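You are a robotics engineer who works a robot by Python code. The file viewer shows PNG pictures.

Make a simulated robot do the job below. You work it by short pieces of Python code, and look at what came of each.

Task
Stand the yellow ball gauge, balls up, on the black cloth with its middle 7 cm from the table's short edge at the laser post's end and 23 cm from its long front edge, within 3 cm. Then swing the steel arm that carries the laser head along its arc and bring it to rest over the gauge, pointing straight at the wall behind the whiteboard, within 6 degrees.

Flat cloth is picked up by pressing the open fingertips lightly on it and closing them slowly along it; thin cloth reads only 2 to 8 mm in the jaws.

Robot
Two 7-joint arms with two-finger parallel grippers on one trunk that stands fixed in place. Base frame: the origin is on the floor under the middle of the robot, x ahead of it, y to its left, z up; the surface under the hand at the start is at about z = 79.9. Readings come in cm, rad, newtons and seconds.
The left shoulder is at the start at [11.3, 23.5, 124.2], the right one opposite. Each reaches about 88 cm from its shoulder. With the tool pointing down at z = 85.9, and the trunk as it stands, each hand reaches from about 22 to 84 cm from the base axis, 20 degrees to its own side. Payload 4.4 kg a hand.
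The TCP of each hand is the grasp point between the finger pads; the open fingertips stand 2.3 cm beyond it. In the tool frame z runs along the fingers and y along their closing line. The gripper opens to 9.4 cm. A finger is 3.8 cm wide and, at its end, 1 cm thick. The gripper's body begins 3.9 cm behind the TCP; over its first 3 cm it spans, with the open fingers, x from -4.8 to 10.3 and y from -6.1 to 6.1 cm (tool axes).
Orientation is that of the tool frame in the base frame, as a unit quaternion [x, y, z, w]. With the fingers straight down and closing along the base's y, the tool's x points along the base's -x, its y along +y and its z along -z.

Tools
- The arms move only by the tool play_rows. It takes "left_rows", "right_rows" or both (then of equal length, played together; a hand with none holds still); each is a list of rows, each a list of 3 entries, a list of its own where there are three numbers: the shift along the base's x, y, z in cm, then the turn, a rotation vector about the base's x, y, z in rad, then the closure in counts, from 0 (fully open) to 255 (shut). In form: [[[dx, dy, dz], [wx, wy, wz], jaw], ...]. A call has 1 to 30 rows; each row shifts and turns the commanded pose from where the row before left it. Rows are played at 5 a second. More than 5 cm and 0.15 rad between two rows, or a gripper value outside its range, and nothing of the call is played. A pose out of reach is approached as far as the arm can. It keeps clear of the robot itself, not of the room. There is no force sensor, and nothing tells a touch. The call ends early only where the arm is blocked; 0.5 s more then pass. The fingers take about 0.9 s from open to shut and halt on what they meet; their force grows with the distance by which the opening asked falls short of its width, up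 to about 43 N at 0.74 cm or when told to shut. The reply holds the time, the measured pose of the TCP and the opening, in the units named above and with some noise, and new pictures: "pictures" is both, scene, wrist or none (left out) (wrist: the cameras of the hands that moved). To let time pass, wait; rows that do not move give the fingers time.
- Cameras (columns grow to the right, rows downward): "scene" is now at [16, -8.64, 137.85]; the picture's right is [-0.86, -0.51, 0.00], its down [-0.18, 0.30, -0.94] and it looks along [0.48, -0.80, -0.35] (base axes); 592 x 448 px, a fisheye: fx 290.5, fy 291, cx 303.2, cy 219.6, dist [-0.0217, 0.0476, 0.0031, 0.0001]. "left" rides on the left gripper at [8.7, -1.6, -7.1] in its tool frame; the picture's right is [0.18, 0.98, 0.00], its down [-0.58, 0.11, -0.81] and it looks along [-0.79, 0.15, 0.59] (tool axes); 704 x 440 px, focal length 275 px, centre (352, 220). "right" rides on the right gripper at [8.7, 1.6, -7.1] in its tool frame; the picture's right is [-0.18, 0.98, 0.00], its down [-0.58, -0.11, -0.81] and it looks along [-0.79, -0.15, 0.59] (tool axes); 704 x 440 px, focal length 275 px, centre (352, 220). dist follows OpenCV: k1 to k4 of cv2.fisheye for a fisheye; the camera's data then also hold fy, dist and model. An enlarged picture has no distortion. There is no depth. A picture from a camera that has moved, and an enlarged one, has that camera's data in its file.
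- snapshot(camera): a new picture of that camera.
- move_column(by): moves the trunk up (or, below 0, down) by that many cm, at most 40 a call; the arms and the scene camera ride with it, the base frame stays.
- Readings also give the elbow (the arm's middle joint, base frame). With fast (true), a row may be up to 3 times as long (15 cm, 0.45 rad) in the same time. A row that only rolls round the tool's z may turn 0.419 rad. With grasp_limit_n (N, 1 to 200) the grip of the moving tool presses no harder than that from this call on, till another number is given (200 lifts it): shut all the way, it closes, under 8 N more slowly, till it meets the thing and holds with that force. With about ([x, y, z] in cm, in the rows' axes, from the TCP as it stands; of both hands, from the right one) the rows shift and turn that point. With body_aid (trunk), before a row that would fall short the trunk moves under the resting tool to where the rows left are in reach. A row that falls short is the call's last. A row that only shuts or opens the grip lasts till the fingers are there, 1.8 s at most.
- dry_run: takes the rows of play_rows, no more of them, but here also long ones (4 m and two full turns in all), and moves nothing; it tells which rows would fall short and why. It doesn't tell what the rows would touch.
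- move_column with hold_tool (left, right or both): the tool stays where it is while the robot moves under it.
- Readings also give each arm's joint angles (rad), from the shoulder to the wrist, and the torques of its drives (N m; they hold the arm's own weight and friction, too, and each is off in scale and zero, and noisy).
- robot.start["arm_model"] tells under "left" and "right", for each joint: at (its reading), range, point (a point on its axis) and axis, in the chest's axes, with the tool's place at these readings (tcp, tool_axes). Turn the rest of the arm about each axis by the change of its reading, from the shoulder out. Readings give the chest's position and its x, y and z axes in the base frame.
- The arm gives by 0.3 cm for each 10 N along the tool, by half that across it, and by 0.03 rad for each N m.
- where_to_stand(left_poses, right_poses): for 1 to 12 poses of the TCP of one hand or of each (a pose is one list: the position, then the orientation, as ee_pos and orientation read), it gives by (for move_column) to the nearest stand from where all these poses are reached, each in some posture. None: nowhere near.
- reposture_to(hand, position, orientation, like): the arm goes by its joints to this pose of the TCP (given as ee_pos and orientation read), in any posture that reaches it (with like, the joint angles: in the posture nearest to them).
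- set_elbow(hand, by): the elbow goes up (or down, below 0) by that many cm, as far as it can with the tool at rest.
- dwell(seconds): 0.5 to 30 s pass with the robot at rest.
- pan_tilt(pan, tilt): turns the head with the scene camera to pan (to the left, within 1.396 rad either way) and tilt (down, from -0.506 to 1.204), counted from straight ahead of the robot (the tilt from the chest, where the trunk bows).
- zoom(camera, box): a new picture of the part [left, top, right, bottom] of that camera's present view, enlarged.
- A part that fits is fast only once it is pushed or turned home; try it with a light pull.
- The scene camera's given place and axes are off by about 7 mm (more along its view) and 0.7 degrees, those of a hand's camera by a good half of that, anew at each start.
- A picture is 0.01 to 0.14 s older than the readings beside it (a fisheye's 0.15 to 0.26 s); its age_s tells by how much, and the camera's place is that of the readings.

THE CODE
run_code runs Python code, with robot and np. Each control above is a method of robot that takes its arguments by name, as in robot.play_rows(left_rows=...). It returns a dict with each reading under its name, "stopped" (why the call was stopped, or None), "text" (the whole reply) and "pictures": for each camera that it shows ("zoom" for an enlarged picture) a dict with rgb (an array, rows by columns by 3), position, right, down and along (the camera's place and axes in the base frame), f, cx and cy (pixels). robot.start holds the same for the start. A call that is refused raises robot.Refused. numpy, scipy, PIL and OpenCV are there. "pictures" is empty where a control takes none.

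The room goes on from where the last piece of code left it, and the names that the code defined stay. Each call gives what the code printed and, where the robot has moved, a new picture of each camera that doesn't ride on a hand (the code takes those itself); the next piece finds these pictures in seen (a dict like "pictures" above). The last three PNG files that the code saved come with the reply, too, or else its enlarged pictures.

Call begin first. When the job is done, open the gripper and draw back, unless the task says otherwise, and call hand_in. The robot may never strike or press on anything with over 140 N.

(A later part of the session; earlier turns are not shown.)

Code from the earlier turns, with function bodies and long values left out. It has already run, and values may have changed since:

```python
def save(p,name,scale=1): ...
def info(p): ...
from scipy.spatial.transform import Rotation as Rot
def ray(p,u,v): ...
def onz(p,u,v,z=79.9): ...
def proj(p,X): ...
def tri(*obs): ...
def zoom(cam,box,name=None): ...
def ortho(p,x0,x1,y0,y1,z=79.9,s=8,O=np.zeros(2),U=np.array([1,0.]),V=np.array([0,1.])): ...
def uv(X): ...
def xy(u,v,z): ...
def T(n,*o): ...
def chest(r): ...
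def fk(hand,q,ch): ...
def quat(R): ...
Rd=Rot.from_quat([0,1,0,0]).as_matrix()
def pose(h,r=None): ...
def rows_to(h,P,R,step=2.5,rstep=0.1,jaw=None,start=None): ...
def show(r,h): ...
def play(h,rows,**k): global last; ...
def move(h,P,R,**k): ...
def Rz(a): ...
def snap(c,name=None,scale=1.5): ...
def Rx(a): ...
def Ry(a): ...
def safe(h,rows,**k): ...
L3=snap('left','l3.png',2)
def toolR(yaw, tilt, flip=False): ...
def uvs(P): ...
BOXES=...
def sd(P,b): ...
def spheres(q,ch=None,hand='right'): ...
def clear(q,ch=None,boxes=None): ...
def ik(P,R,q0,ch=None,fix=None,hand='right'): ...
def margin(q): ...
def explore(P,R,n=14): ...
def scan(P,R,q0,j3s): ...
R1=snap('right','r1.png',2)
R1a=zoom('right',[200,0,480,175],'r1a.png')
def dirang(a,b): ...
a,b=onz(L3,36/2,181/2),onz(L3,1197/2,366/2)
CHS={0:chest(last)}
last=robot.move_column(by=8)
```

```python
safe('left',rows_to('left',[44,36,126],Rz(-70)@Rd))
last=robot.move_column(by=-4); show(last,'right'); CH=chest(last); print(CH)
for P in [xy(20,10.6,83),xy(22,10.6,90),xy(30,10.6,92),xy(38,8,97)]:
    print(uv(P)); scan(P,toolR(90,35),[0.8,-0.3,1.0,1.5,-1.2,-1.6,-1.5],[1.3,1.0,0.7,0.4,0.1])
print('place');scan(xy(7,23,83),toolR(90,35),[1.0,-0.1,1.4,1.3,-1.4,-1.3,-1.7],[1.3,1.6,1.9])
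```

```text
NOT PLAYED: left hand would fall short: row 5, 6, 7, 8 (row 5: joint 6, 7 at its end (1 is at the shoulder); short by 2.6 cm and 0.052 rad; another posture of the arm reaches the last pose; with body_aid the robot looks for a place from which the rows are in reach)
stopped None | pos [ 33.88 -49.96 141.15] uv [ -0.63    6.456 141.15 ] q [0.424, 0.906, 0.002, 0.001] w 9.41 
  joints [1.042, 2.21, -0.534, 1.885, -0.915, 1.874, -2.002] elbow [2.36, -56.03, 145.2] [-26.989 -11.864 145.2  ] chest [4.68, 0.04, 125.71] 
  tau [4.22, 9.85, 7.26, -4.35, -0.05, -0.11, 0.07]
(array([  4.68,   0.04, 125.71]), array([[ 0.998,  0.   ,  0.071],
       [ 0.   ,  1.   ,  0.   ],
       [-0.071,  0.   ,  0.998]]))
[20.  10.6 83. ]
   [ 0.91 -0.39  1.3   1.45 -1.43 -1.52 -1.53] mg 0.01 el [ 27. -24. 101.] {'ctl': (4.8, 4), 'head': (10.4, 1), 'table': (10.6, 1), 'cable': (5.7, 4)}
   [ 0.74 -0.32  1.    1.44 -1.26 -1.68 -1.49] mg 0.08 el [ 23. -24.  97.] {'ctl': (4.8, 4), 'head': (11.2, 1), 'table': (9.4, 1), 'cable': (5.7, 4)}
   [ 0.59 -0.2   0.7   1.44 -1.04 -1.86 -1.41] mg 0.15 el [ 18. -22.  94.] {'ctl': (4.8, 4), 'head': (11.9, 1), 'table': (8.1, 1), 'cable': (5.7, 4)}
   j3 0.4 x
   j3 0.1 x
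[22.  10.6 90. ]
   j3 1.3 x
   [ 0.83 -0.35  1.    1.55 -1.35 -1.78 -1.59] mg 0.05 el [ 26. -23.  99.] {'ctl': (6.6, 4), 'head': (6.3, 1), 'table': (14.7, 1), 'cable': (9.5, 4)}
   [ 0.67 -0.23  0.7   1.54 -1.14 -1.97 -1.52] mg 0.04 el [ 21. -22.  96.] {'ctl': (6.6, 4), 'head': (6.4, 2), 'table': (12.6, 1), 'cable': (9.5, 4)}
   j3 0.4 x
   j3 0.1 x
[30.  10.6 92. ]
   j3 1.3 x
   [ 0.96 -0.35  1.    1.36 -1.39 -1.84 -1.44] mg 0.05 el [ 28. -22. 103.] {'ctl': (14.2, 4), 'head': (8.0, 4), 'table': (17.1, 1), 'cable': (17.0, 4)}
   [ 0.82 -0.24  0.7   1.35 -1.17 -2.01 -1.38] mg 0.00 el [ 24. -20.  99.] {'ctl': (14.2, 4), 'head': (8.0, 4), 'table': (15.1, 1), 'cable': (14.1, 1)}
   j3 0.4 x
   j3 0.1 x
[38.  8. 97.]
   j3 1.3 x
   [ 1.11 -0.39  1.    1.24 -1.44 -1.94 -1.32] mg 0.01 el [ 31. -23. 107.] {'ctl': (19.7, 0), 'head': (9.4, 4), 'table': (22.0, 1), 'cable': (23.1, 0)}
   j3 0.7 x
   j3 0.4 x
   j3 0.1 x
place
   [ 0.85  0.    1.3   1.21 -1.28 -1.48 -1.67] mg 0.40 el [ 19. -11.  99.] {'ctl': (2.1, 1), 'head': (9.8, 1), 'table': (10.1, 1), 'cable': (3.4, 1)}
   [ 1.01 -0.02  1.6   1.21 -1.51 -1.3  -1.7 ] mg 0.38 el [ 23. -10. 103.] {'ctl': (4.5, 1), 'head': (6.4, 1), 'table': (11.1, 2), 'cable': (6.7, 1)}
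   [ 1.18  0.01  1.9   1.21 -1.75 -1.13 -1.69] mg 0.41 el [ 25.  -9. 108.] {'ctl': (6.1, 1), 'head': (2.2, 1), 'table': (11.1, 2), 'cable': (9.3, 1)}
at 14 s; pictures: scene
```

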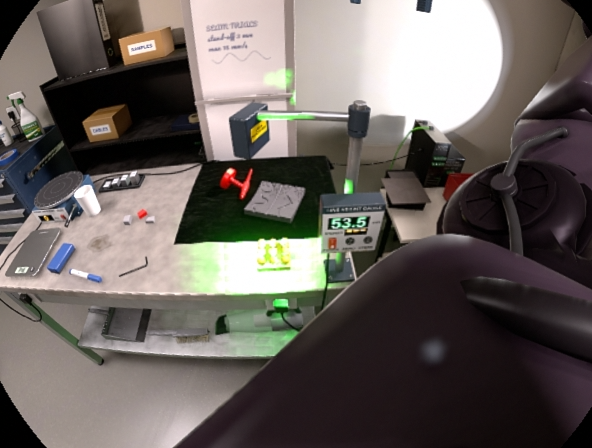

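```python
Pl,Rl=pose('left')
safe('left',rows_to('left',[46,36,122],Rz(-35)@Rd))
CH=chest(last)
def allsph(q,hand='right'):
    S=spheres(q,hand=hand); tcp,R,p,a=fk(hand,q,CH)
    F=[(*(tcp+R@np.array([0,y,z])),2.1,5) for y in(-5,5) for z in(-2,1)]
    return np.vstack([S,F])
def check(q):
    S=allsph(q); P=uvs(S[:,:3]); out={}
    for n,b in BOXES.items(): out[n]=float((sd(P,b)-S[:,3]).min())
    out['board']=float((sd(P,([10,58,0],[70,70,190]))-S[:,3]).min())
    L=allsph(np.array(last['left_joint angles']),'left')
    out['left']=float((np.linalg.norm(S[:,None,:3]-L[None,:,:3],axis=2)-S[:,None,3]-L[None,:,3]).min())
    return out
def pathcheck(W,n=12):
    for a,b in zip(W[:-1],W[1:]):
        a=np.array(a);b=np.array(b); cs=[check(a+(b-a)*t) for t in np.linspace(0,1,n)]
        t,R,p,_=fk('right',b,CH)
        print(b,'tcp',t.round(0),uv(t).round(0),'el',p[3].round(0),'z',R[:,2].round(2),'\n    ',{k:round(min(c[k] for c in cs),1) for k in cs[0]})
q0=np.array(last['right_joint angles'])
qpre,e=ik(xy(22,10.6,90),toolR(90,35),np.array([0.8,-0.3,0.9,1.5,-1.2,-1.8,-1.5]),fix=(2,0.9))
W=[q0,[1.35,1.7,-0.5,1.6,-0.85,1.3,-1.95],[1.6,1.0,-0.5,1.25,-0.8,0.6,-1.9],[1.5,0.3,-0.4,1.0,-0.6,0.3,-1.8],[1.25,-0.05,-0.15,1.05,-0.4,-0.5,-1.7],[0.85,-0.15,0.1,1.35,-0.35,-1.1,-1.6],[0.75,-0.2,0.45,1.45,-0.6,-1.55,-1.6],qpre]
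pathcheck(W)
```

```text
stopped None | pos [ 46.29  35.9  121.96] uv [ 69.486 -44.628 121.96 ] q [0.299, 0.954, 0.0, -0.003] w 9.42 
  joints [1.103, 1.609, -0.733, 2.112, -1.307, 1.696, -2.925] elbow [21.15, 58.8, 133.09] [ 68.317 -78.615 133.09 ] chest [4.87, 0.03, 125.69] 
  tau [13.81, 11.41, 9.33, -2.05, 0.07, 0.14, -0.01]
[ 1.35  1.7  -0.5   1.6  -0.85  1.3  -1.95] tcp [ 52. -40. 153.] [ 19.  12. 153.] el [ 18. -59. 138.] z [ 0.55  0.65 -0.52] 
     {'ctl': 22.8, 'head': 20.9, 'post': 15.0, 'rod': 16.8, 'table': 47.3, 'cable': 34.8, 'board': 39.9, 'left': 34.1}
[ 1.6   1.   -0.5   1.25 -0.8   0.6  -1.9 ] tcp [ 68. -20. 166.] [ 44.  10. 166.] el [ 39. -45. 136.] z [0.43 0.83 0.36] 
     {'ctl': 19.4, 'head': 10.9, 'post': 4.5, 'rod': 6.5, 'table': 45.6, 'cable': 32.2, 'board': 36.5, 'left': 33.9}
[ 1.5  0.3 -0.4  1.  -0.6  0.3 -1.8] tcp [ 78.   6. 151.] [ 70.  -2. 151.] el [ 47. -23. 125.] z [0.41 0.72 0.56] 
     {'ctl': 15.7, 'head': -1.4, 'post': 3.8, 'rod': 0.7, 'table': 37.6, 'cable': 27.4, 'board': 38.4, 'left': 32.8}
[ 1.25 -0.05 -0.15  1.05 -0.4  -0.5  -1.7 ] tcp [ 84.   7. 130.] [ 75.   3. 130.] el [ 42. -14. 113.] z [0.96 0.26 0.15] 
     {'ctl': 14.9, 'head': -0.2, 'post': 12.9, 'rod': 3.8, 'table': 28.0, 'cable': 22.4, 'board': 48.6, 'left': 28.1}
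[ 0.85 -0.15  0.1   1.35 -0.35 -1.1  -1.6 ] tcp [ 79.  -9. 106.] [ 60.  10. 106.] el [ 34. -15. 100.] z [ 0.84 -0.04 -0.54] 
     {'ctl': 13.6, 'head': 8.9, 'post': 18.8, 'rod': 12.8, 'table': 18.9, 'cable': 13.9, 'board': 42.5, 'left': 28.1}
[ 0.75 -0.2   0.45  1.45 -0.6  -1.55 -1.6 ] tcp [ 69. -25.  94.] [42. 15. 94.] el [ 31. -15.  98.] z [ 0.35 -0.29 -0.89] 
     {'ctl': 13.9, 'head': 7.9, 'post': 19.7, 'rod': 15.3, 'table': 9.2, 'cable': 13.0, 'board': 36.6, 'left': 32.9}
[ 0.775 -0.323  0.9    1.551 -1.289 -1.839 -1.577] tcp [ 53. -37.  90.] [22. 11. 90.] el [ 30. -12.  98.] z [-0.4  -0.41 -0.82] 
     {'ctl': 6.6, 'head': 6.1, 'post': 10.4, 'rod': 13.5, 'table': 7.1, 'cable': 9.5, 'board': 36.0, 'left': 31.6}
at 16 s; pictures: scene
```

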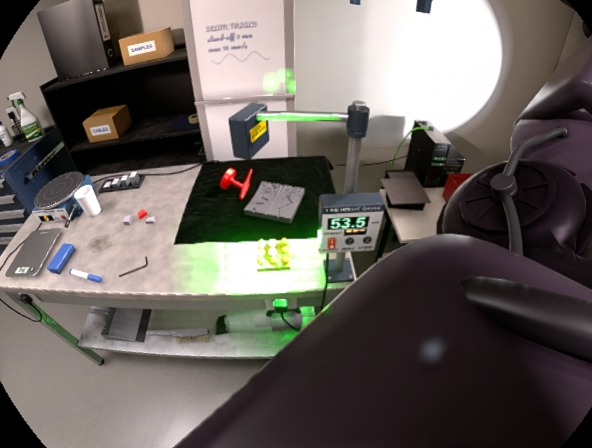

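```python
W=[q0,[1.45,1.7,-0.7,1.6,-0.85,1.3,-1.95],[1.9,1.1,-1.0,1.2,-0.8,0.6,-1.9],[1.9,0.45,-0.8,0.75,-0.6,0.3,-1.8],[1.62,-0.12,-0.2,0.65,-0.4,-0.3,-1.7],[1.25,-0.2,0.1,0.9,-0.35,-0.6,-1.65],[0.85,-0.18,0.2,1.35,-0.35,-1.1,-1.6],[0.8,-0.2,0.45,1.5,-0.6,-1.55,-1.6]]
pathcheck(W)
```

```text
[ 1.45  1.7  -0.7   1.6  -0.85  1.3  -1.95] tcp [ 54. -40. 149.] [ 21.  14. 149.] el [ 19. -58. 139.] z [ 0.52  0.62 -0.59] 
     {'ctl': 23.0, 'head': 19.4, 'post': 15.0, 'rod': 16.7, 'table': 47.5, 'cable': 35.0, 'board': 38.2, 'left': 34.0}
[ 1.9  1.1 -1.   1.2 -0.8  0.6 -1.9] tcp [ 70. -17. 166.] [ 48.   9. 166.] el [ 36. -44. 144.] z [0.58 0.81 0.08] 
     {'ctl': 22.1, 'head': 17.2, 'post': 9.6, 'rod': 11.7, 'table': 47.4, 'cable': 34.6, 'board': 36.4, 'left': 33.8}
[ 1.9   0.45 -0.8   0.75 -0.6   0.3  -1.8 ] tcp [ 77.   8. 164.] [ 71.  -3. 164.] el [ 45. -23. 140.] z [0.48 0.78 0.39] 
     {'ctl': 24.4, 'head': 12.5, 'post': 11.3, 'rod': 13.2, 'table': 49.0, 'cable': 35.4, 'board': 41.4, 'left': 33.8}
[ 1.62 -0.12 -0.2   0.65 -0.4  -0.3  -1.7 ] tcp [ 82.  20. 141.] [ 83.  -8. 141.] el [ 43.  -7. 125.] z [0.86 0.45 0.24] 
     {'ctl': 23.3, 'head': 10.9, 'post': 16.9, 'rod': 13.4, 'table': 40.9, 'cable': 32.0, 'board': 51.9, 'left': 20.0}
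[ 1.25 -0.2   0.1   0.9  -0.35 -0.6  -1.65] tcp [ 86.   8. 121.] [ 77.   3. 121.] el [ 40.  -9. 112.] z [ 0.96  0.23 -0.15] 
     {'ctl': 18.3, 'head': 13.7, 'post': 21.3, 'rod': 16.6, 'table': 29.2, 'cable': 24.4, 'board': 48.2, 'left': 20.0}
[ 0.85 -0.18  0.2   1.35 -0.35 -1.1  -1.6 ] tcp [ 79. -11. 105.] [ 59.  11. 105.] el [ 34. -14. 100.] z [ 0.82 -0.04 -0.57] 
     {'ctl': 14.6, 'head': 12.0, 'post': 20.3, 'rod': 16.9, 'table': 17.8, 'cable': 14.6, 'board': 40.7, 'left': 26.7}
[ 0.8  -0.2   0.45  1.5  -0.6  -1.55 -1.6 ] tcp [ 71. -25.  99.] [43. 16. 99.] el [ 33. -15.  99.] z [ 0.43 -0.29 -0.85] 
     {'ctl': 14.4, 'head': 6.7, 'post': 20.3, 'rod': 13.8, 'table': 13.7, 'cable': 13.7, 'board': 36.2, 'left': 32.6}
at 16 s; pictures: none, as the robot has not moved
```

```python
def goq(qt,step=0.4,tol=0.2):
    global last,CH
    qa=np.array(last['right_joint angles']); qt=np.array(qt,float)
    n=int(max(1,np.ceil(np.abs(qt-qa).max()/step)))
    for i in range(1,n+1):
        q=qa+(qt-qa)*i/n; CH=chest(last)
        t,R,_,_=fk('right',q,CH)
        try: last=robot.reposture_to(hand='right',position=t.tolist(),orientation=quat(R),like=q.tolist())
        except robot.Refused as e: print('refused',q,e); return False
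        qm=np.array(last['right_joint angles']); err=np.abs(qm-q).max()
        print(qm.round(2),'err %.2f'%err,last['stopped'],'minclear %.1f'%min(check(qm).values()),'t',last['clock'])
        if last['stopped'] or err>tol: return False
    return True
for w in W[1:4]:
    if not goq(w): break
show(last,'right')
```

```text
[ 1.14  1.96 -0.51  1.73 -0.88  1.59 -1.98] err 0.11 None minclear 16.0 t 17.6
[ 1.4   1.69 -0.64  1.6  -0.87  1.32 -1.94] err 0.06 None minclear 14.5 t 19.6
[ 1.69  1.42 -0.92  1.4  -0.76  0.93 -1.97] err 0.10 None minclear 10.2 t 21.2
[ 1.93  1.11 -1.03  1.2  -0.78  0.6  -1.9 ] err 0.03 None minclear 12.1 t 22.7
[ 1.92  0.78 -0.92  0.98 -0.69  0.44 -1.85] err 0.01 None minclear 12.4 t 24.4
[ 1.9   0.44 -0.79  0.74 -0.6   0.3  -1.8 ] err 0.01 None minclear 12.1 t 26.0
stopped None | pos [ 77.4    7.53 163.06] uv [ 70.91   -2.549 163.06 ] q [0.341, 0.435, 0.828, -0.098] w 9.41 
  joints [1.899, 0.445, -0.791, 0.745, -0.602, 0.305, -1.805] elbow [45.37, -22.4, 139.29] [ 27.119  -4.569 139.29 ] chest [5.1, 0.11, 125.3] 
  tau [28.83, 8.93, 6.42, 1.83, 0.26, -0.39, 0.01]
at 26 s; pictures: scene
```

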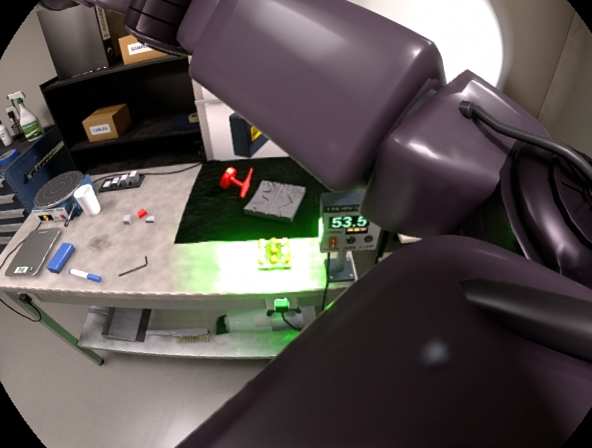

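```python
for w in W[4:7]:
    if not goq(w): break
show(last,'right')
L4=snap('left','l4.png',1.5)
```

```text
[ 1.76  0.16 -0.49  0.7  -0.5   0.   -1.76] err 0.01 None minclear 10.7 t 27.4
[ 1.62 -0.11 -0.25  0.64 -0.41 -0.3  -1.64] err 0.06 None minclear 14.5 t 29.5
refused [ 1.25 -0.2   0.1   0.9  -0.35 -0.6  -1.65] it found no way there; nothing moved
stopped None | pos [ 82.39  20.36 140.  ] uv [ 83.577  -7.939 140.   ] q [0.619, -0.043, 0.669, -0.409] w 9.41 
  joints [1.62, -0.108, -0.25, 0.642, -0.408, -0.304, -1.635] elbow [42.86, -7.62, 124.88] [ 35.944 -16.688 124.88 ] chest [4.97, -0.0, 125.56] 
  tau [28.53, 8.21, 2.53, 7.98, -0.15, 0.55, -0.02]
at 30 s; pictures: scene, l4.png
```

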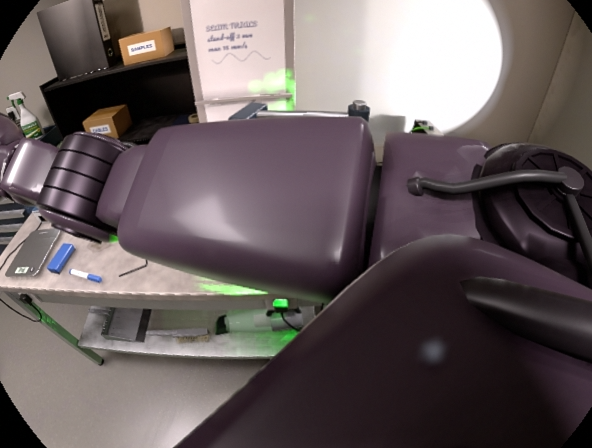

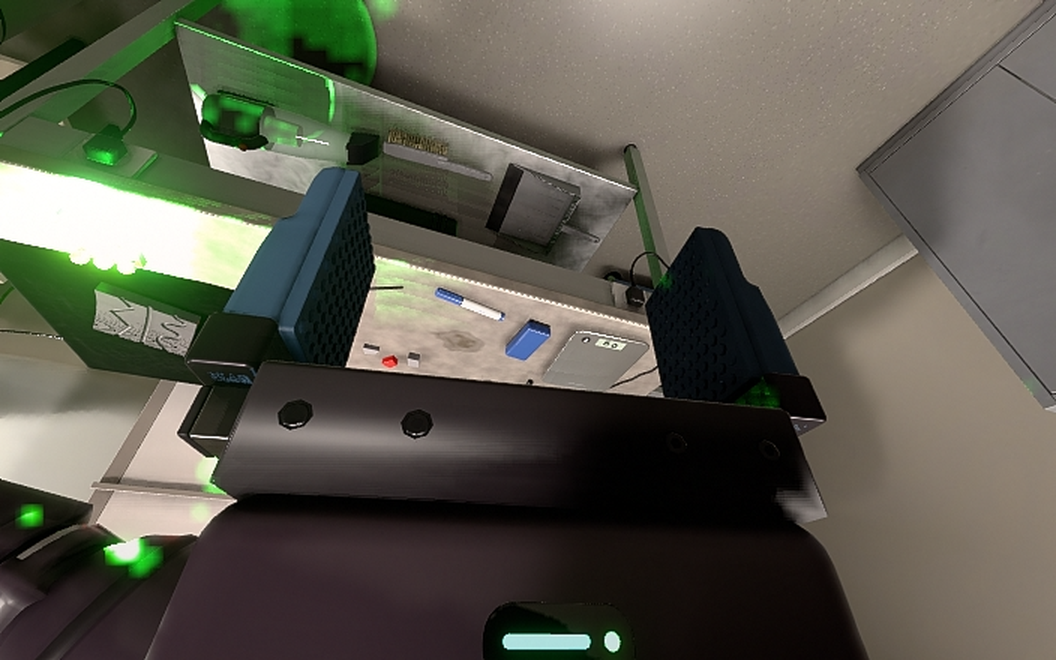

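```python
for qq in ([1.25,-0.2,0.1,0.9,-0.35,-0.6,-1.65],[1.25,-0.05,0.1,0.9,-0.35,-0.6,-1.65]):
    t,R,_,_=fk('right',qq,CH)
    print(robot.dry_run(right_rows=rows_to('right',t,R))['text'])
pathcheck([last['right_joint angles'],[1.25,-0.08,0.0,0.9,-0.35,-0.6,-1.65]])
goq([1.25,-0.08,0.0,0.9,-0.35,-0.6,-1.65],step=0.2)
show(last,'right')
```

```text
every row is in reach
every row is in reach
[ 1.25 -0.08  0.    0.9  -0.35 -0.6  -1.65] tcp [ 88.   3. 122.] [ 75.   8. 122.] el [ 42. -13. 112.] z [ 0.98  0.16 -0.12] 
     {'ctl': 15.8, 'head': 9.5, 'post': 19.1, 'rod': 13.3, 'table': 27.9, 'cable': 22.5, 'board': 43.5, 'left': 20.0}
[ 1.43 -0.09 -0.14  0.77 -0.37 -0.44 -1.63] err 0.02 None minclear 11.6 t 31.1
[ 1.25 -0.07 -0.02  0.9  -0.35 -0.61 -1.63] err 0.02 None minclear 9.3 t 32.3
stopped None | pos [ 87.97   3.   122.  ] uv [ 75.05    8.179 122.   ] q [0.677, -0.316, 0.549, -0.375] w 9.41 
  joints [1.25, -0.07, -0.024, 0.899, -0.346, -0.606, -1.627] elbow [42.22, -13.44, 112.73] [ 31.331 -13.082 112.73 ] chest [4.93, 0.09, 125.62] 
  tau [28.91, 3.79, 1.0, 8.8, -0.37, 0.8, 0.03]
at 32 s; pictures: scene
```

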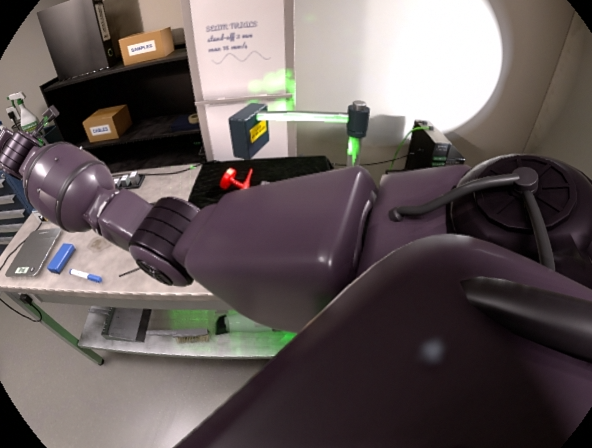

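```python
Wn=[last['right_joint angles'],[0.85,-0.08,0.15,1.35,-0.35,-1.1,-1.6],[0.78,-0.1,0.35,1.5,-0.6,-1.55,-1.6]]
pathcheck(Wn)
for w in Wn[1:]:
    if not goq(w,step=0.25): break
show(last,'right')
R2=snap('right','r2.png',1.5)
```

```text
[ 0.85 -0.08  0.15  1.35 -0.35 -1.1  -1.6 ] tcp [ 80. -15. 106.] [ 57.  15. 106.] el [ 35. -17. 100.] z [ 0.84 -0.12 -0.53] 
     {'ctl': 11.6, 'head': 9.1, 'post': 17.7, 'rod': 13.2, 'table': 17.5, 'cable': 11.5, 'board': 37.9, 'left': 31.1}
[ 0.78 -0.1   0.35  1.5  -0.6  -1.55 -1.6 ] tcp [ 72. -28. 101.] [ 41.  18. 101.] el [ 33. -18.  98.] z [ 0.46 -0.4  -0.8 ] 
     {'ctl': 11.3, 'head': 5.1, 'post': 17.5, 'rod': 12.4, 'table': 15.3, 'cable': 10.3, 'board': 33.9, 'left': 33.6}
[ 1.05 -0.07  0.05  1.12 -0.34 -0.85 -1.6 ] err 0.01 None minclear 9.0 t 33.5
[ 0.85 -0.07  0.13  1.35 -0.35 -1.1  -1.58] err 0.02 None minclear 9.1 t 34.8
[ 0.82 -0.09  0.25  1.42 -0.48 -1.32 -1.59] err 0.00 None minclear 7.4 t 35.7
refused [ 0.78 -0.1   0.35  1.5  -0.6  -1.55 -1.6 ] it found no way there; nothing moved
stopped None | pos [ 76.55 -21.91 103.12] uv [ 49.246  17.404 103.12 ] q [-0.64, 0.653, -0.372, 0.157] w 9.41 
  joints [0.815, -0.089, 0.246, 1.422, -0.476, -1.321, -1.593] elbow [34.12, -17.66, 99.48] [ 22.654 -15.931  99.48 ] chest [4.97, 0.11, 125.57] 
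  tau [24.0, 2.1, -2.46, 8.47, -0.3, 0.62, 0.05]
at 36 s; pictures: scene, r2.png
```

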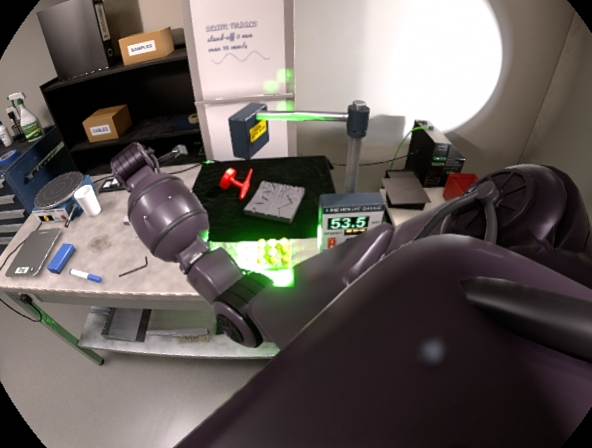

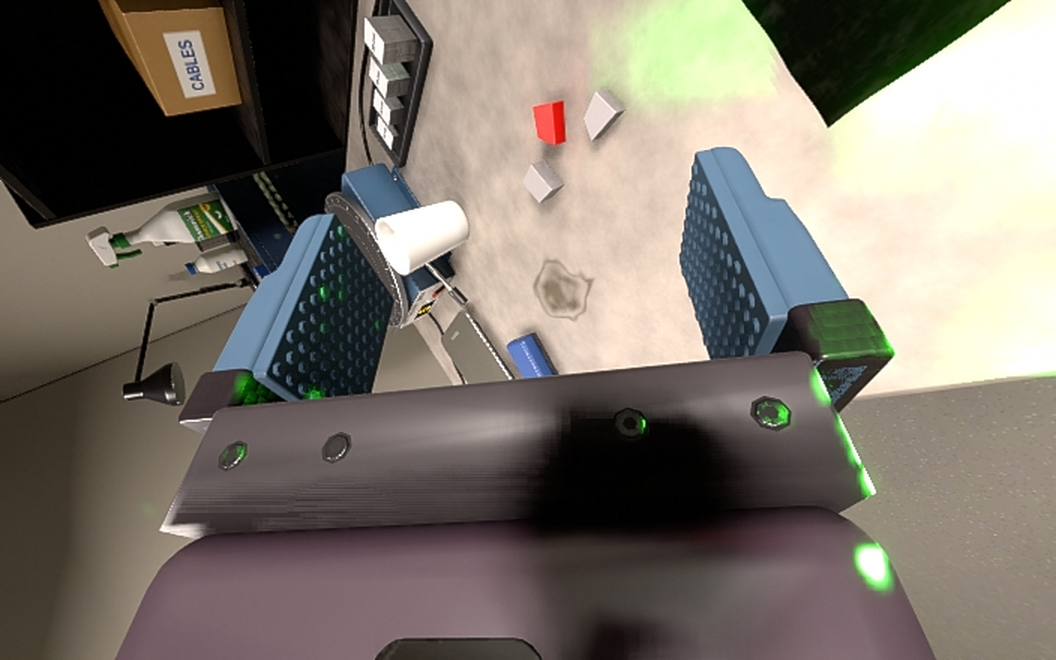

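```python
def chm(z):
    zs=[113.6,117.6,121.63,125.6,129.65,137.8]; x=np.interp(z,zs,[13.5,10,6.98,4.9,3.63,3.0]); p=np.interp(z,zs,[21,14.5,8.84,4.3,1.3,0])
    return np.array([x,0,z]),Ry(p)
def scan2(P,R,q0,ch,j2=-0.07):
    q,e=ik(P,R,np.array(q0,float),ch=ch,fix=(1,j2))
    if e>0.05 or abs(q[1]-j2)>0.01: return 'x '+str(q.round(2))
    c=clear(q,ch)
    return ' '.join(map(str,[q.round(2),'el',uv(fk('right',q,ch)[2][3]).round(0),{k:v for k,v in c.items() if k in('ctl','head','cable','table')}]))
for z in (125.6,129.6,133.6,137.6):
    for yaw,tilt in [(90,15),(90,25),(90,35),(0,10),(0,25)]:
        print('pick',z,yaw,tilt,scan2(xy(20,10.6,83),toolR(yaw,tilt),[0.5,-0.07,0.5,1.3,-0.8,-1.7,-1.4] if yaw else [0.3,-0.07,0.4,1.6,-0.3,-1.3,-2.6],chm(z)))
for z in (117.6,121.6,125.6):
    for yaw,tilt in [(90,25),(90,35),(75,35),(90,42)]:
        print('place',z,yaw,tilt,scan2(xy(7,23,83),toolR(yaw,tilt),[1.1,-0.07,1.5,1.3,-1.4,-1.3,-1.7],chm(z),-0.03))
```

```text
pick 125.6 90 15 [ 0.44 -0.07  0.52  1.6  -0.49 -1.96 -1.3 ] el [ 12. -21.  91.] {'ctl': (2.3, 1), 'head': (9.1, 2), 'table': (7.9, 1), 'cable': (1.6, 1)}
pick 125.6 90 25 [ 0.47 -0.07  0.49  1.53 -0.65 -1.98 -1.31] el [ 13. -20.  92.] {'ctl': (3.6, 4), 'head': (10.2, 2), 'table': (7.5, 1), 'cable': (3.0, 1)}
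pick 125.6 90 35 [ 0.49 -0.07  0.46  1.44 -0.82 -2.   -1.31] el [ 13. -20.  92.] {'ctl': (4.8, 4), 'head': (12.1, 2), 'table': (7.0, 1), 'cable': (4.0, 1)}
pick 125.6 0 10 [ 0.32 -0.07  0.49  1.76 -0.23 -1.77 -2.82] el [  8. -24.  90.] {'ctl': (-0.4, 1), 'head': (8.8, 2), 'table': (8.3, 1), 'cable': (-1.1, 1)}
pick 125.6 0 25 [ 0.2  -0.07  0.37  1.84 -0.29 -1.53 -2.73] el [  6. -26.  89.] {'ctl': (0.1, 1), 'head': (10.1, 2), 'table': (8.5, 1), 'cable': (-0.9, 1)}
pick 129.6 90 15 [ 0.4  -0.07  0.53  1.46 -0.47 -1.84 -1.25] el [ 11. -21.  96.] {'ctl': (2.1, 1), 'head': (9.1, 2), 'table': (9.9, 1), 'cable': (1.5, 1)}
pick 129.6 90 25 [ 0.43 -0.07  0.5   1.38 -0.64 -1.87 -1.24] el [ 12. -21.  96.] {'ctl': (3.6, 4), 'head': (10.2, 2), 'table': (9.6, 1), 'cable': (3.0, 1)}
pick 129.6 90 35 [ 0.47 -0.07  0.48  1.28 -0.8  -1.9  -1.22] el [ 13. -20.  97.] {'ctl': (4.8, 4), 'head': (11.1, 1), 'table': (9.0, 1), 'cable': (4.0, 1)}
pick 129.6 0 10 [ 0.27 -0.07  0.48  1.63 -0.23 -1.64 -2.8 ] el [  8. -24.  94.] {'ctl': (-0.6, 1), 'head': (8.8, 2), 'table': (10.0, 1), 'cable': (-0.9, 1)}
pick 129.6 0 25 [ 0.16 -0.07  0.36  1.7  -0.3  -1.41 -2.7 ] el [  5. -27.  93.] {'ctl': (-0.0, 1), 'head': (10.1, 2), 'table': (9.7, 1), 'cable': (-0.8, 1)}
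pick 133.6 90 15 [ 0.4  -0.07  0.55  1.34 -0.47 -1.72 -1.22] el [ 11. -21. 100.] {'ctl': (2.0, 1), 'head': (8.6, 1), 'table': (11.6, 1), 'cable': (2.4, 1)}
pick 133.6 90 25 [ 0.43 -0.07  0.53  1.25 -0.64 -1.76 -1.19] el [ 12. -21. 100.] {'ctl': (3.6, 4), 'head': (9.1, 1), 'table': (11.2, 1), 'cable': (3.7, 1)}
pick 133.6 90 35 [ 0.48 -0.07  0.53  1.14 -0.8  -1.79 -1.15] el [ 13. -20. 101.] {'ctl': (4.8, 4), 'head': (9.9, 1), 'table': (10.5, 1), 'cable': (4.9, 1)}
pick 133.6 0 10 [ 0.26 -0.07  0.49  1.51 -0.23 -1.53 -2.78] el [  7. -24.  98.] {'ctl': (-0.7, 1), 'head': (8.8, 2), 'table': (11.5, 1), 'cable': (-0.0, 1)}
pick 133.6 0 25 [ 0.15 -0.07  0.36  1.59 -0.3  -1.29 -2.67] el [  5. -27.  97.] {'ctl': (-0.0, 1), 'head': (10.1, 2), 'table': (10.8, 1), 'cable': (-0.2, 1)}
pick 137.6 90 15 [ 0.41 -0.07  0.59  1.2  -0.49 -1.6  -1.2 ] el [ 11. -21. 104.] {'ctl': (2.1, 1), 'head': (7.4, 1), 'table': (13.0, 1), 'cable': (3.5, 4)}
pick 137.6 90 25 [ 0.46 -0.07  0.59  1.1  -0.66 -1.63 -1.14] el [ 12. -20. 105.] {'ctl': (3.6, 4), 'head': (7.8, 1), 'table': (12.5, 2), 'cable': (4.5, 4)}
pick 137.6 90 35 [ 0.52 -0.07  0.61  0.97 -0.85 -1.66 -1.09] el [ 14. -19. 106.] {'ctl': (4.8, 4), 'head': (8.1, 1), 'table': (11.1, 2), 'cable': (5.7, 4)}
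pick 137.6 0 10 [ 0.26 -0.07  0.51  1.38 -0.23 -1.41 -2.77] el [  7. -24. 102.] {'ctl': (-0.6, 1), 'head': (8.1, 1), 'table': (12.7, 1), 'cable': (1.4, 1)}
pick 137.6 0 25 [ 0.15 -0.07  0.38  1.46 -0.32 -1.18 -2.65] el [  5. -27. 101.] {'ctl': (-0.0, 1), 'head': (10.1, 2), 'table': (11.9, 1), 'cable': (0.7, 1)}
place 117.6 90 25 [ 1.32 -0.03  1.71  1.65 -1.37 -1.38 -2.11] el [30. -8. 98.] {'ctl': (7.4, 1), 'head': (9.6, 1), 'table': (10.3, 1), 'cable': (8.8, 1)}
place 117.6 90 35 [ 1.   -0.03  1.26  1.6  -1.26 -1.63 -1.95] el [ 24. -10.  90.] {'ctl': (4.9, 1), 'head': (13.1, 1), 'table': (3.7, 1), 'cable': (5.5, 1)}
place 117.6 75 35 [ 0.85 -0.03  1.08  1.69 -1.06 -1.64 -2.13] el [ 20. -12.  86.] {'ctl': (2.6, 1), 'head': (13.9, 1), 'table': (1.5, 1), 'cable': (2.9, 1)}
place 117.6 90 42 [ 0.96 -0.03  1.19  1.56 -1.33 -1.63 -1.89] el [ 23. -11.  89.] {'ctl': (5.3, 1), 'head': (14.3, 1), 'table': (2.8, 1), 'cable': (5.6, 1)}
place 121.6 90 25 [ 1.16 -0.03  1.67  1.47 -1.35 -1.36 -1.97] el [ 26.  -9. 101.] {'ctl': (5.3, 1), 'head': (7.6, 1), 'table': (11.7, 1), 'cable': (7.2, 1)}
place 121.6 90 35 [ 0.94 -0.03  1.31  1.41 -1.29 -1.53 -1.81] el [ 22. -11.  95.] {'ctl': (3.8, 1), 'head': (11.7, 1), 'table': (7.5, 1), 'cable': (4.5, 1)}
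place 121.6 75 35 [ 0.77 -0.03  1.07  1.51 -1.07 -1.56 -2.  ] el [ 18. -14.  91.] {'ctl': (1.0, 1), 'head': (12.6, 1), 'table': (4.8, 1), 'cable': (1.6, 1)}
place 121.6 90 42 [ 0.92 -0.03  1.26  1.37 -1.38 -1.53 -1.75] el [ 21. -12.  94.] {'ctl': (4.2, 1), 'head': (12.7, 1), 'table': (6.6, 1), 'cable': (4.5, 1)}
place 125.6 90 25 x [ 1.   -0.02  1.57  1.3  -1.29 -1.37 -1.83]
place 125.6 90 35 [ 1.   -0.02  1.57  1.23 -1.49 -1.32 -1.71] el [ 23. -11. 103.] {'ctl': (4.4, 1), 'head': (6.9, 1), 'table': (11.1, 2), 'cable': (6.5, 1)}
place 125.6 75 35 [ 0.73 -0.03  1.12  1.33 -1.11 -1.45 -1.89] el [ 17. -14.  96.] {'ctl': (0.5, 1), 'head': (11.3, 1), 'table': (8.3, 1), 'cable': (1.3, 1)}
place 125.6 90 42 [ 1.   -0.02  1.57  1.17 -1.63 -1.31 -1.62] el [ 23. -11. 103.] {'ctl': (5.2, 1), 'head': (7.1, 1), 'table': (9.8, 2), 'cable': (6.9, 1)}
at 36 s; pictures: none, as the robot has not moved
```

```python
last=robot.move_column(by=7,hold_tool='right'); show(last,'right'); CH=chest(last); print(CH)
from scipy.spatial.transform import Slerp
def cartplan(q,poses,j2=-0.07,n=4):
    out=[np.array(q)]
    t0,R0_,_,_=fk('right',q,CH); j0=q[1]
    for P,R in poses:
        sl=Slerp([0,1],Rot.from_matrix([R0_,R]))
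        for s in np.linspace(0,1,n+1)[1:]:
            qq,e=ik(t0+(P-t0)*s,sl(s).as_matrix(),out[-1],fix=(1,j2))
            c=check(qq); print(qq.round(2),'e%.2f'%e,uv(t0+(P-t0)*s).round(0),{k:round(v,1) for k,v in c.items() if k in('ctl','head','cable','table')})
            out.append(qq)
        t0,R0_=P,R
    return out
Wa=cartplan(np.array(last['right_joint angles']),[(xy(36,15,94),toolR(60,22)),(xy(23,11.5,90),toolR(90,35))])
```

```text
stopped None | pos [ 76.56 -21.89 103.07] uv [ 49.267  17.397 103.07 ] q [-0.641, 0.654, -0.371, 0.155] w 9.41 
  joints [0.726, -0.094, 0.239, 1.232, -0.499, -1.133, -1.51] elbow [31.96, -18.37, 105.75] [ 20.637 -16.981 105.75 ] chest [3.05, 0.07, 132.41] 
  tau [24.45, 1.86, -2.01, 9.36, -0.24, 0.59, -0.02]
(array([  3.05,   0.07, 132.41]), array([[ 1.   ,  0.   ,  0.004],
       [ 0.   ,  1.   ,  0.   ],
       [-0.004,  0.   ,  1.   ]]))
[ 0.72 -0.07  0.23  1.23 -0.5  -1.34 -1.49] e0.00 [ 46.  17. 101.] {'ctl': 10.6, 'head': 4.7, 'table': 15.2, 'cable': 12.7}
[ 0.72 -0.07  0.28  1.21 -0.53 -1.5  -1.51] e0.00 [43. 16. 99.] {'ctl': 10.3, 'head': 4.2, 'table': 13.7, 'cable': 12.7}
[ 0.73 -0.07  0.35  1.15 -0.58 -1.65 -1.52] e0.00 [39. 16. 96.] {'ctl': 9.9, 'head': 3.8, 'table': 12.3, 'cable': 12.8}
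[ 0.75 -0.07  0.45  1.08 -0.66 -1.76 -1.54] e0.00 [36. 15. 94.] {'ctl': 9.6, 'head': 3.6, 'table': 11.0, 'cable': 13.0}
[ 0.69 -0.07  0.44  1.14 -0.7  -1.82 -1.46] e0.00 [33. 14. 93.] {'ctl': 8.9, 'head': 3.8, 'table': 9.9, 'cable': 11.2}
[ 0.64 -0.07  0.45  1.18 -0.74 -1.88 -1.38] e0.00 [30. 13. 92.] {'ctl': 8.3, 'head': 4.0, 'table': 8.9, 'cable': 9.7}
[ 0.59 -0.07  0.46  1.22 -0.79 -1.92 -1.3 ] e0.00 [26. 12. 91.] {'ctl': 7.8, 'head': 4.5, 'table': 8.0, 'cable': 8.4}
[ 0.55 -0.07  0.49  1.26 -0.83 -1.96 -1.23] e0.00 [23. 12. 90.] {'ctl': 6.8, 'head': 5.1, 'table': 7.1, 'cable': 7.3}
at 38 s; pictures: scene
```

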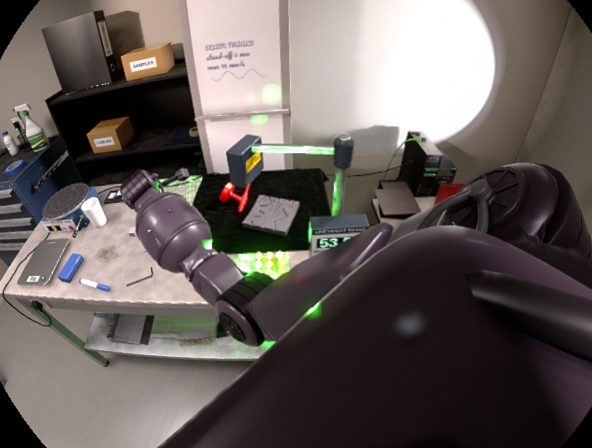

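```python
P,R=pose('right')
Wa=cartplan(np.array(last['right_joint angles']),[(xy(47,17,95),R),(xy(36,15,90.5),toolR(60,22)),(xy(24,11.5,89),toolR(90,35))],n=3)
for w in Wa[1:7]:
    if not goq(w,step=0.25,tol=0.12): break
show(last,'right')
R2=snap('right','r2.png',1.5)
```

```text
[ 0.68 -0.07  0.2   1.22 -0.48 -1.1  -1.47] e0.00 [ 49.  17. 100.] {'ctl': 10.5, 'head': 5.6, 'table': 14.2, 'cable': 12.2}
[ 0.65 -0.07  0.2   1.19 -0.48 -1.05 -1.46] e0.00 [48. 17. 98.] {'ctl': 10.2, 'head': 6.3, 'table': 11.5, 'cable': 11.7}
[ 0.62 -0.07  0.2   1.17 -0.49 -0.99 -1.44] e0.00 [47. 17. 95.] {'ctl': 10.0, 'head': 7.1, 'table': 8.8, 'cable': 10.8}
[ 0.64 -0.07  0.25  1.16 -0.51 -1.27 -1.46] e0.00 [43. 16. 94.] {'ctl': 9.8, 'head': 6.2, 'table': 8.2, 'cable': 11.1}
[ 0.69 -0.07  0.34  1.1  -0.56 -1.49 -1.48] e0.00 [40. 16. 92.] {'ctl': 9.6, 'head': 5.5, 'table': 7.8, 'cable': 11.6}
[ 0.75 -0.07  0.48  0.98 -0.67 -1.67 -1.5 ] e0.00 [36. 15. 90.] {'ctl': 9.5, 'head': 4.9, 'table': 7.5, 'cable': 12.5}
[ 0.68 -0.07  0.46  1.07 -0.71 -1.77 -1.39] e0.00 [32. 14. 90.] {'ctl': 8.7, 'head': 5.2, 'table': 6.9, 'cable': 10.5}
[ 0.62 -0.07  0.46  1.14 -0.77 -1.86 -1.29] e0.00 [28. 13. 90.] {'ctl': 8.1, 'head': 5.4, 'table': 6.5, 'cable': 8.9}
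[ 0.56 -0.07  0.49  1.2  -0.82 -1.94 -1.19] e0.00 [24. 12. 89.] {'ctl': 7.2, 'head': 5.9, 'table': 6.1, 'cable': 7.6}
[ 0.68 -0.08  0.2   1.22 -0.48 -1.09 -1.48] err 0.01 None minclear 5.8 t 38.5
[ 0.64 -0.06  0.18  1.19 -0.48 -1.04 -1.44] err 0.02 None minclear 6.3 t 39.3
[ 0.61 -0.06  0.17  1.17 -0.48 -1.   -1.42] err 0.03 None minclear 6.9 t 40.1
[ 0.63 -0.06  0.2   1.16 -0.49 -1.13 -1.43] err 0.02 None minclear 6.5 t 41.0
[ 0.64 -0.07  0.25  1.16 -0.5  -1.26 -1.46] err 0.01 None minclear 6.0 t 41.8
[ 0.68 -0.06  0.32  1.1  -0.55 -1.5  -1.47] err 0.02 None minclear 5.2 t 42.9
refused [ 0.749 -0.07   0.48   0.983 -0.669 -1.67  -1.498] it found no way there; nothing moved
stopped None | pos [ 68.53 -27.35  92.3 ] uv [39.751 15.463 92.3  ] q [-0.627, 0.75, -0.205, -0.047] w 9.41 
  joints [0.682, -0.065, 0.323, 1.101, -0.546, -1.501, -1.468] elbow [30.96, -20.12, 105.19] [ 18.686 -16.475 105.19 ] chest [3.04, 0.08, 132.7] 
  tau [23.95, 2.37, -2.22, 8.55, -0.42, 0.14, 0.07]
at 43 s; pictures: scene, r2.png
```

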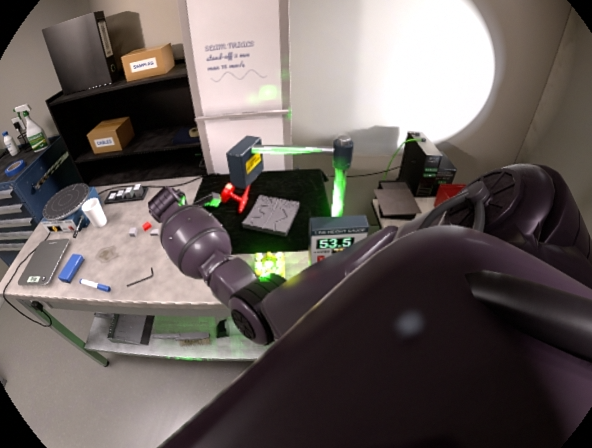

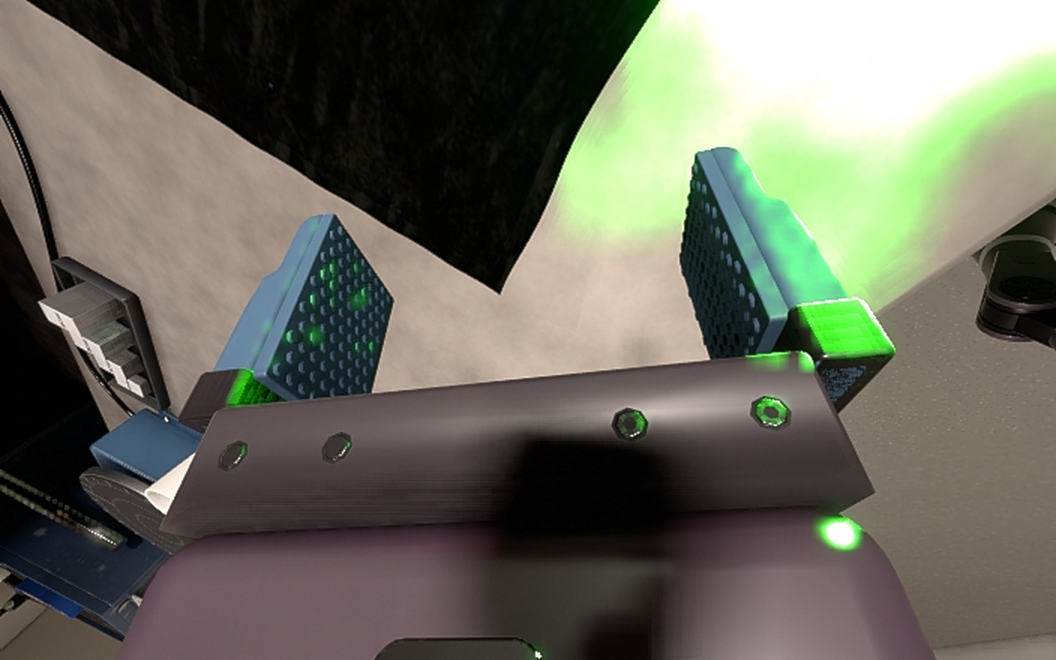

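```python
def creep(P,R,step=1.5,rstep=0.08,minc=3.0,jaw=None,chunk=1,**k):
    global last,CH
    rows=rows_to('right',P,R,step=step,rstep=rstep,jaw=jaw)
    t=robot.dry_run(right_rows=rows[:30])['text']
    if 'every row is in reach' not in t: print('DRY:',t)
    for i in range(0,len(rows),chunk):
        last=robot.play_rows(right_rows=rows[i:i+chunk],**k); CH=chest(last)
        q=np.array(last['right_joint angles']); c=check(q)
        print(q.round(2),uv(last['right_ee_pos']).round(1),'el',uv(last['right_elbow']).round(0),{k:round(v,1) for k,v in c.items() if k in('ctl','head','cable','post')},last['stopped'])
        if 'short' in last['text']: print(last['text'][-400:]); return False
        if last['stopped'] or min(v for k_,v in c.items() if k_!='table')<minc: print('HALT'); return False
    return True
creep(xy(34,14.5,90),toolR(62,22))
```

```text
[ 0.68 -0.06  0.33  1.09 -0.55 -1.54 -1.47] [38.6 15.5 91.9] el [ 19. -16. 105.] {'ctl': 9.2, 'head': 5.1, 'post': 15.4, 'cable': 11.4} None
[ 0.68 -0.05  0.34  1.08 -0.56 -1.59 -1.46] [37.5 15.4 91.3] el [ 19. -16. 105.] {'ctl': 8.8, 'head': 4.9, 'post': 15.0, 'cable': 11.1} None
[ 0.68 -0.04  0.35  1.07 -0.56 -1.63 -1.46] [36.2 15.1 90.9] el [ 18. -16. 105.] {'ctl': 8.4, 'head': 4.8, 'post': 14.6, 'cable': 10.7} None
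[ 0.68 -0.04  0.36  1.06 -0.56 -1.67 -1.46] [35.1 14.9 90.4] el [ 18. -16. 105.] {'ctl': 8.0, 'head': 4.7, 'post': 14.2, 'cable': 10.3} None
[ 0.68 -0.03  0.38  1.04 -0.57 -1.71 -1.45] [34.1 14.6 90. ] el [ 18. -15. 105.] {'ctl': 7.6, 'head': 4.7, 'post': 13.8, 'cable': 10.0} None
at 46 s; pictures: scene
```

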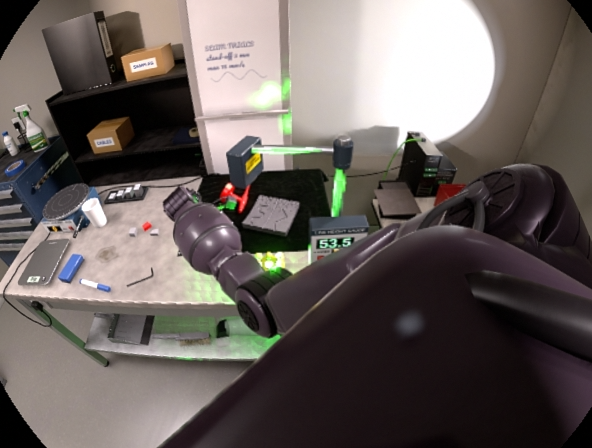

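```python
creep(xy(25,11.5,88.5),toolR(90,33))
show(last,'right')
R2=snap('right','r2.png',2)
```

```text
[ 0.66 -0.04  0.4   1.07 -0.62 -1.74 -1.42] [32.6 14.2 89.8] el [ 18. -16. 105.] {'ctl': 7.7, 'head': 4.9, 'post': 14.0, 'cable': 9.7} None
[ 0.65 -0.05  0.41  1.09 -0.64 -1.78 -1.37] [31.3 13.8 89.6] el [ 17. -16. 104.] {'ctl': 7.6, 'head': 5.0, 'post': 13.8, 'cable': 9.4} None
[ 0.62 -0.05  0.42  1.12 -0.67 -1.81 -1.33] [30.  13.4 89.5] el [ 17. -17. 103.] {'ctl': 7.6, 'head': 5.2, 'post': 13.8, 'cable': 8.9} None
[ 0.61 -0.05  0.43  1.13 -0.69 -1.84 -1.28] [28.8 12.8 89.1] el [ 16. -17. 103.] {'ctl': 7.4, 'head': 5.2, 'post': 13.6, 'cable': 8.5} None
[ 0.59 -0.05  0.43  1.15 -0.72 -1.87 -1.24] [27.5 12.5 89.2] el [ 16. -18. 103.] {'ctl': 7.3, 'head': 5.3, 'post': 13.5, 'cable': 8.1} None
[ 0.57 -0.04  0.42  1.17 -0.71 -1.91 -1.18] [26.2 12.  88.9] el [ 15. -18. 102.] {'ctl': 6.9, 'head': 5.5, 'post': 13.1, 'cable': 7.4} None
[ 0.56 -0.04  0.43  1.18 -0.73 -1.94 -1.14] [24.9 11.5 88.6] el [ 15. -17. 102.] {'ctl': 6.5, 'head': 5.9, 'post': 12.7, 'cable': 7.0} None
stopped None | pos [ 55.3  -35.22  88.56] uv [24.879 11.491 88.56 ] q [-0.373, 0.883, -0.113, -0.26] w 9.41 
  joints [0.555, -0.044, 0.433, 1.178, -0.731, -1.936, -1.141] elbow [27.67, -22.05, 102.08] [ 15.007 -17.481 102.08 ] chest [3.09, -0.05, 132.77] 
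  tau [20.91, 3.21, -2.74, 8.23, -0.47, -0.28, 0.02]
at 50 s; pictures: scene, r2.png
```

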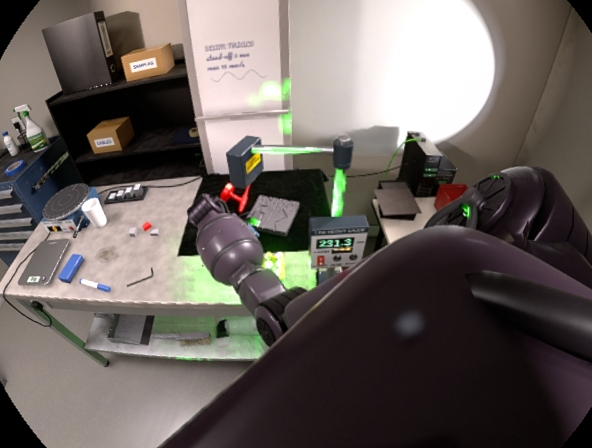

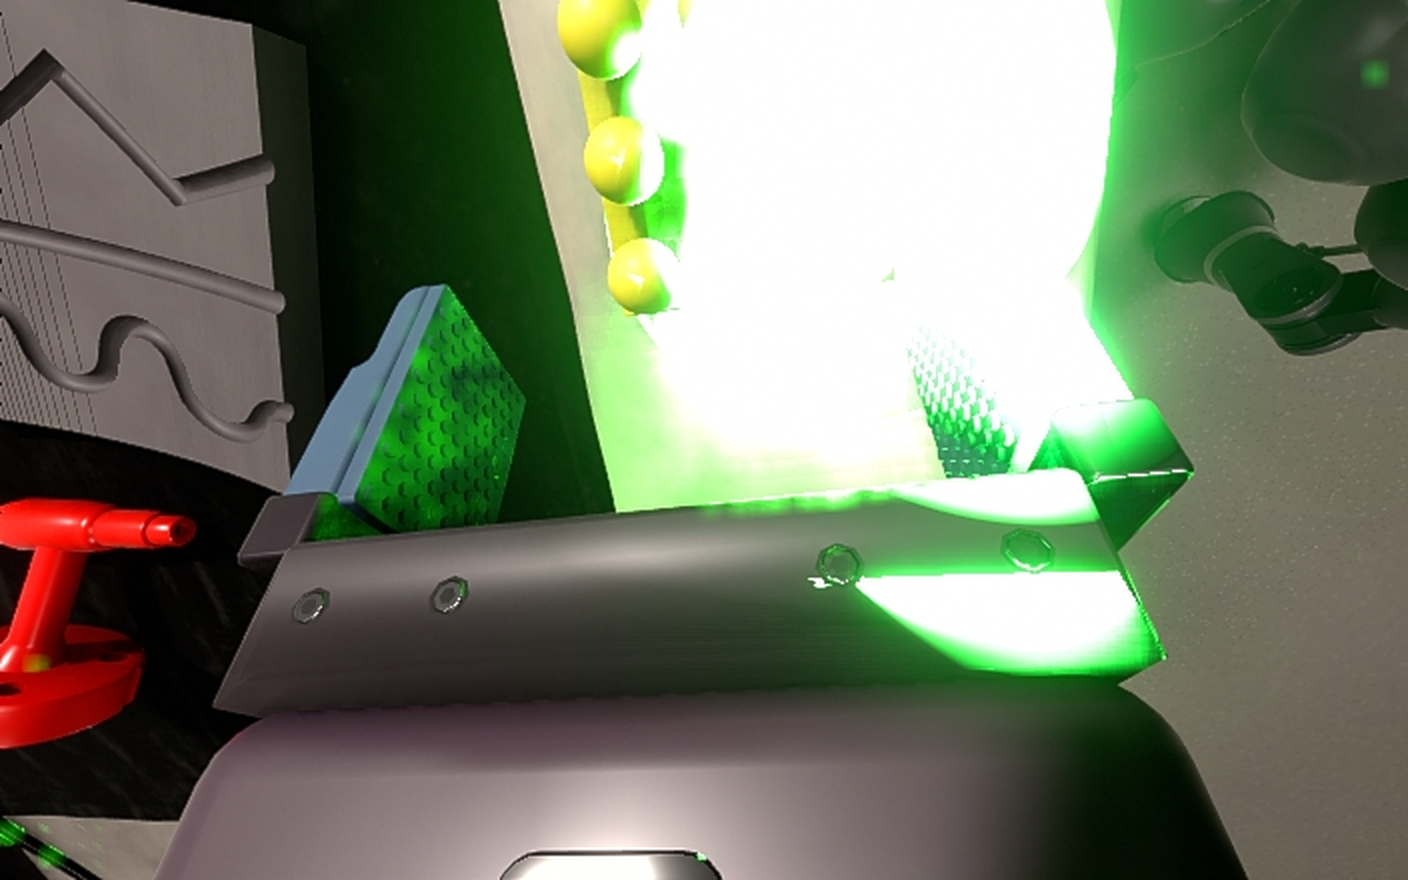

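```python
R2a=zoom('right',[230,0,510,175],'r2a.png')
creep(xy(21,10.8,88),toolR(90,33),chunk=3)
R3=snap('right','r3.png',2)
R3a=zoom('right',[190,20,530,232],'r3a.png')
```

```text
[ 0.48 -0.06  0.46  1.3  -0.75 -1.94 -1.22] [21.  10.9 88. ] el [ 13. -20. 100.] {'ctl': 4.9, 'head': 6.2, 'post': 9.1, 'cable': 5.3} None
at 51 s; pictures: scene, r2a.png, r3.png, r3a.png
```

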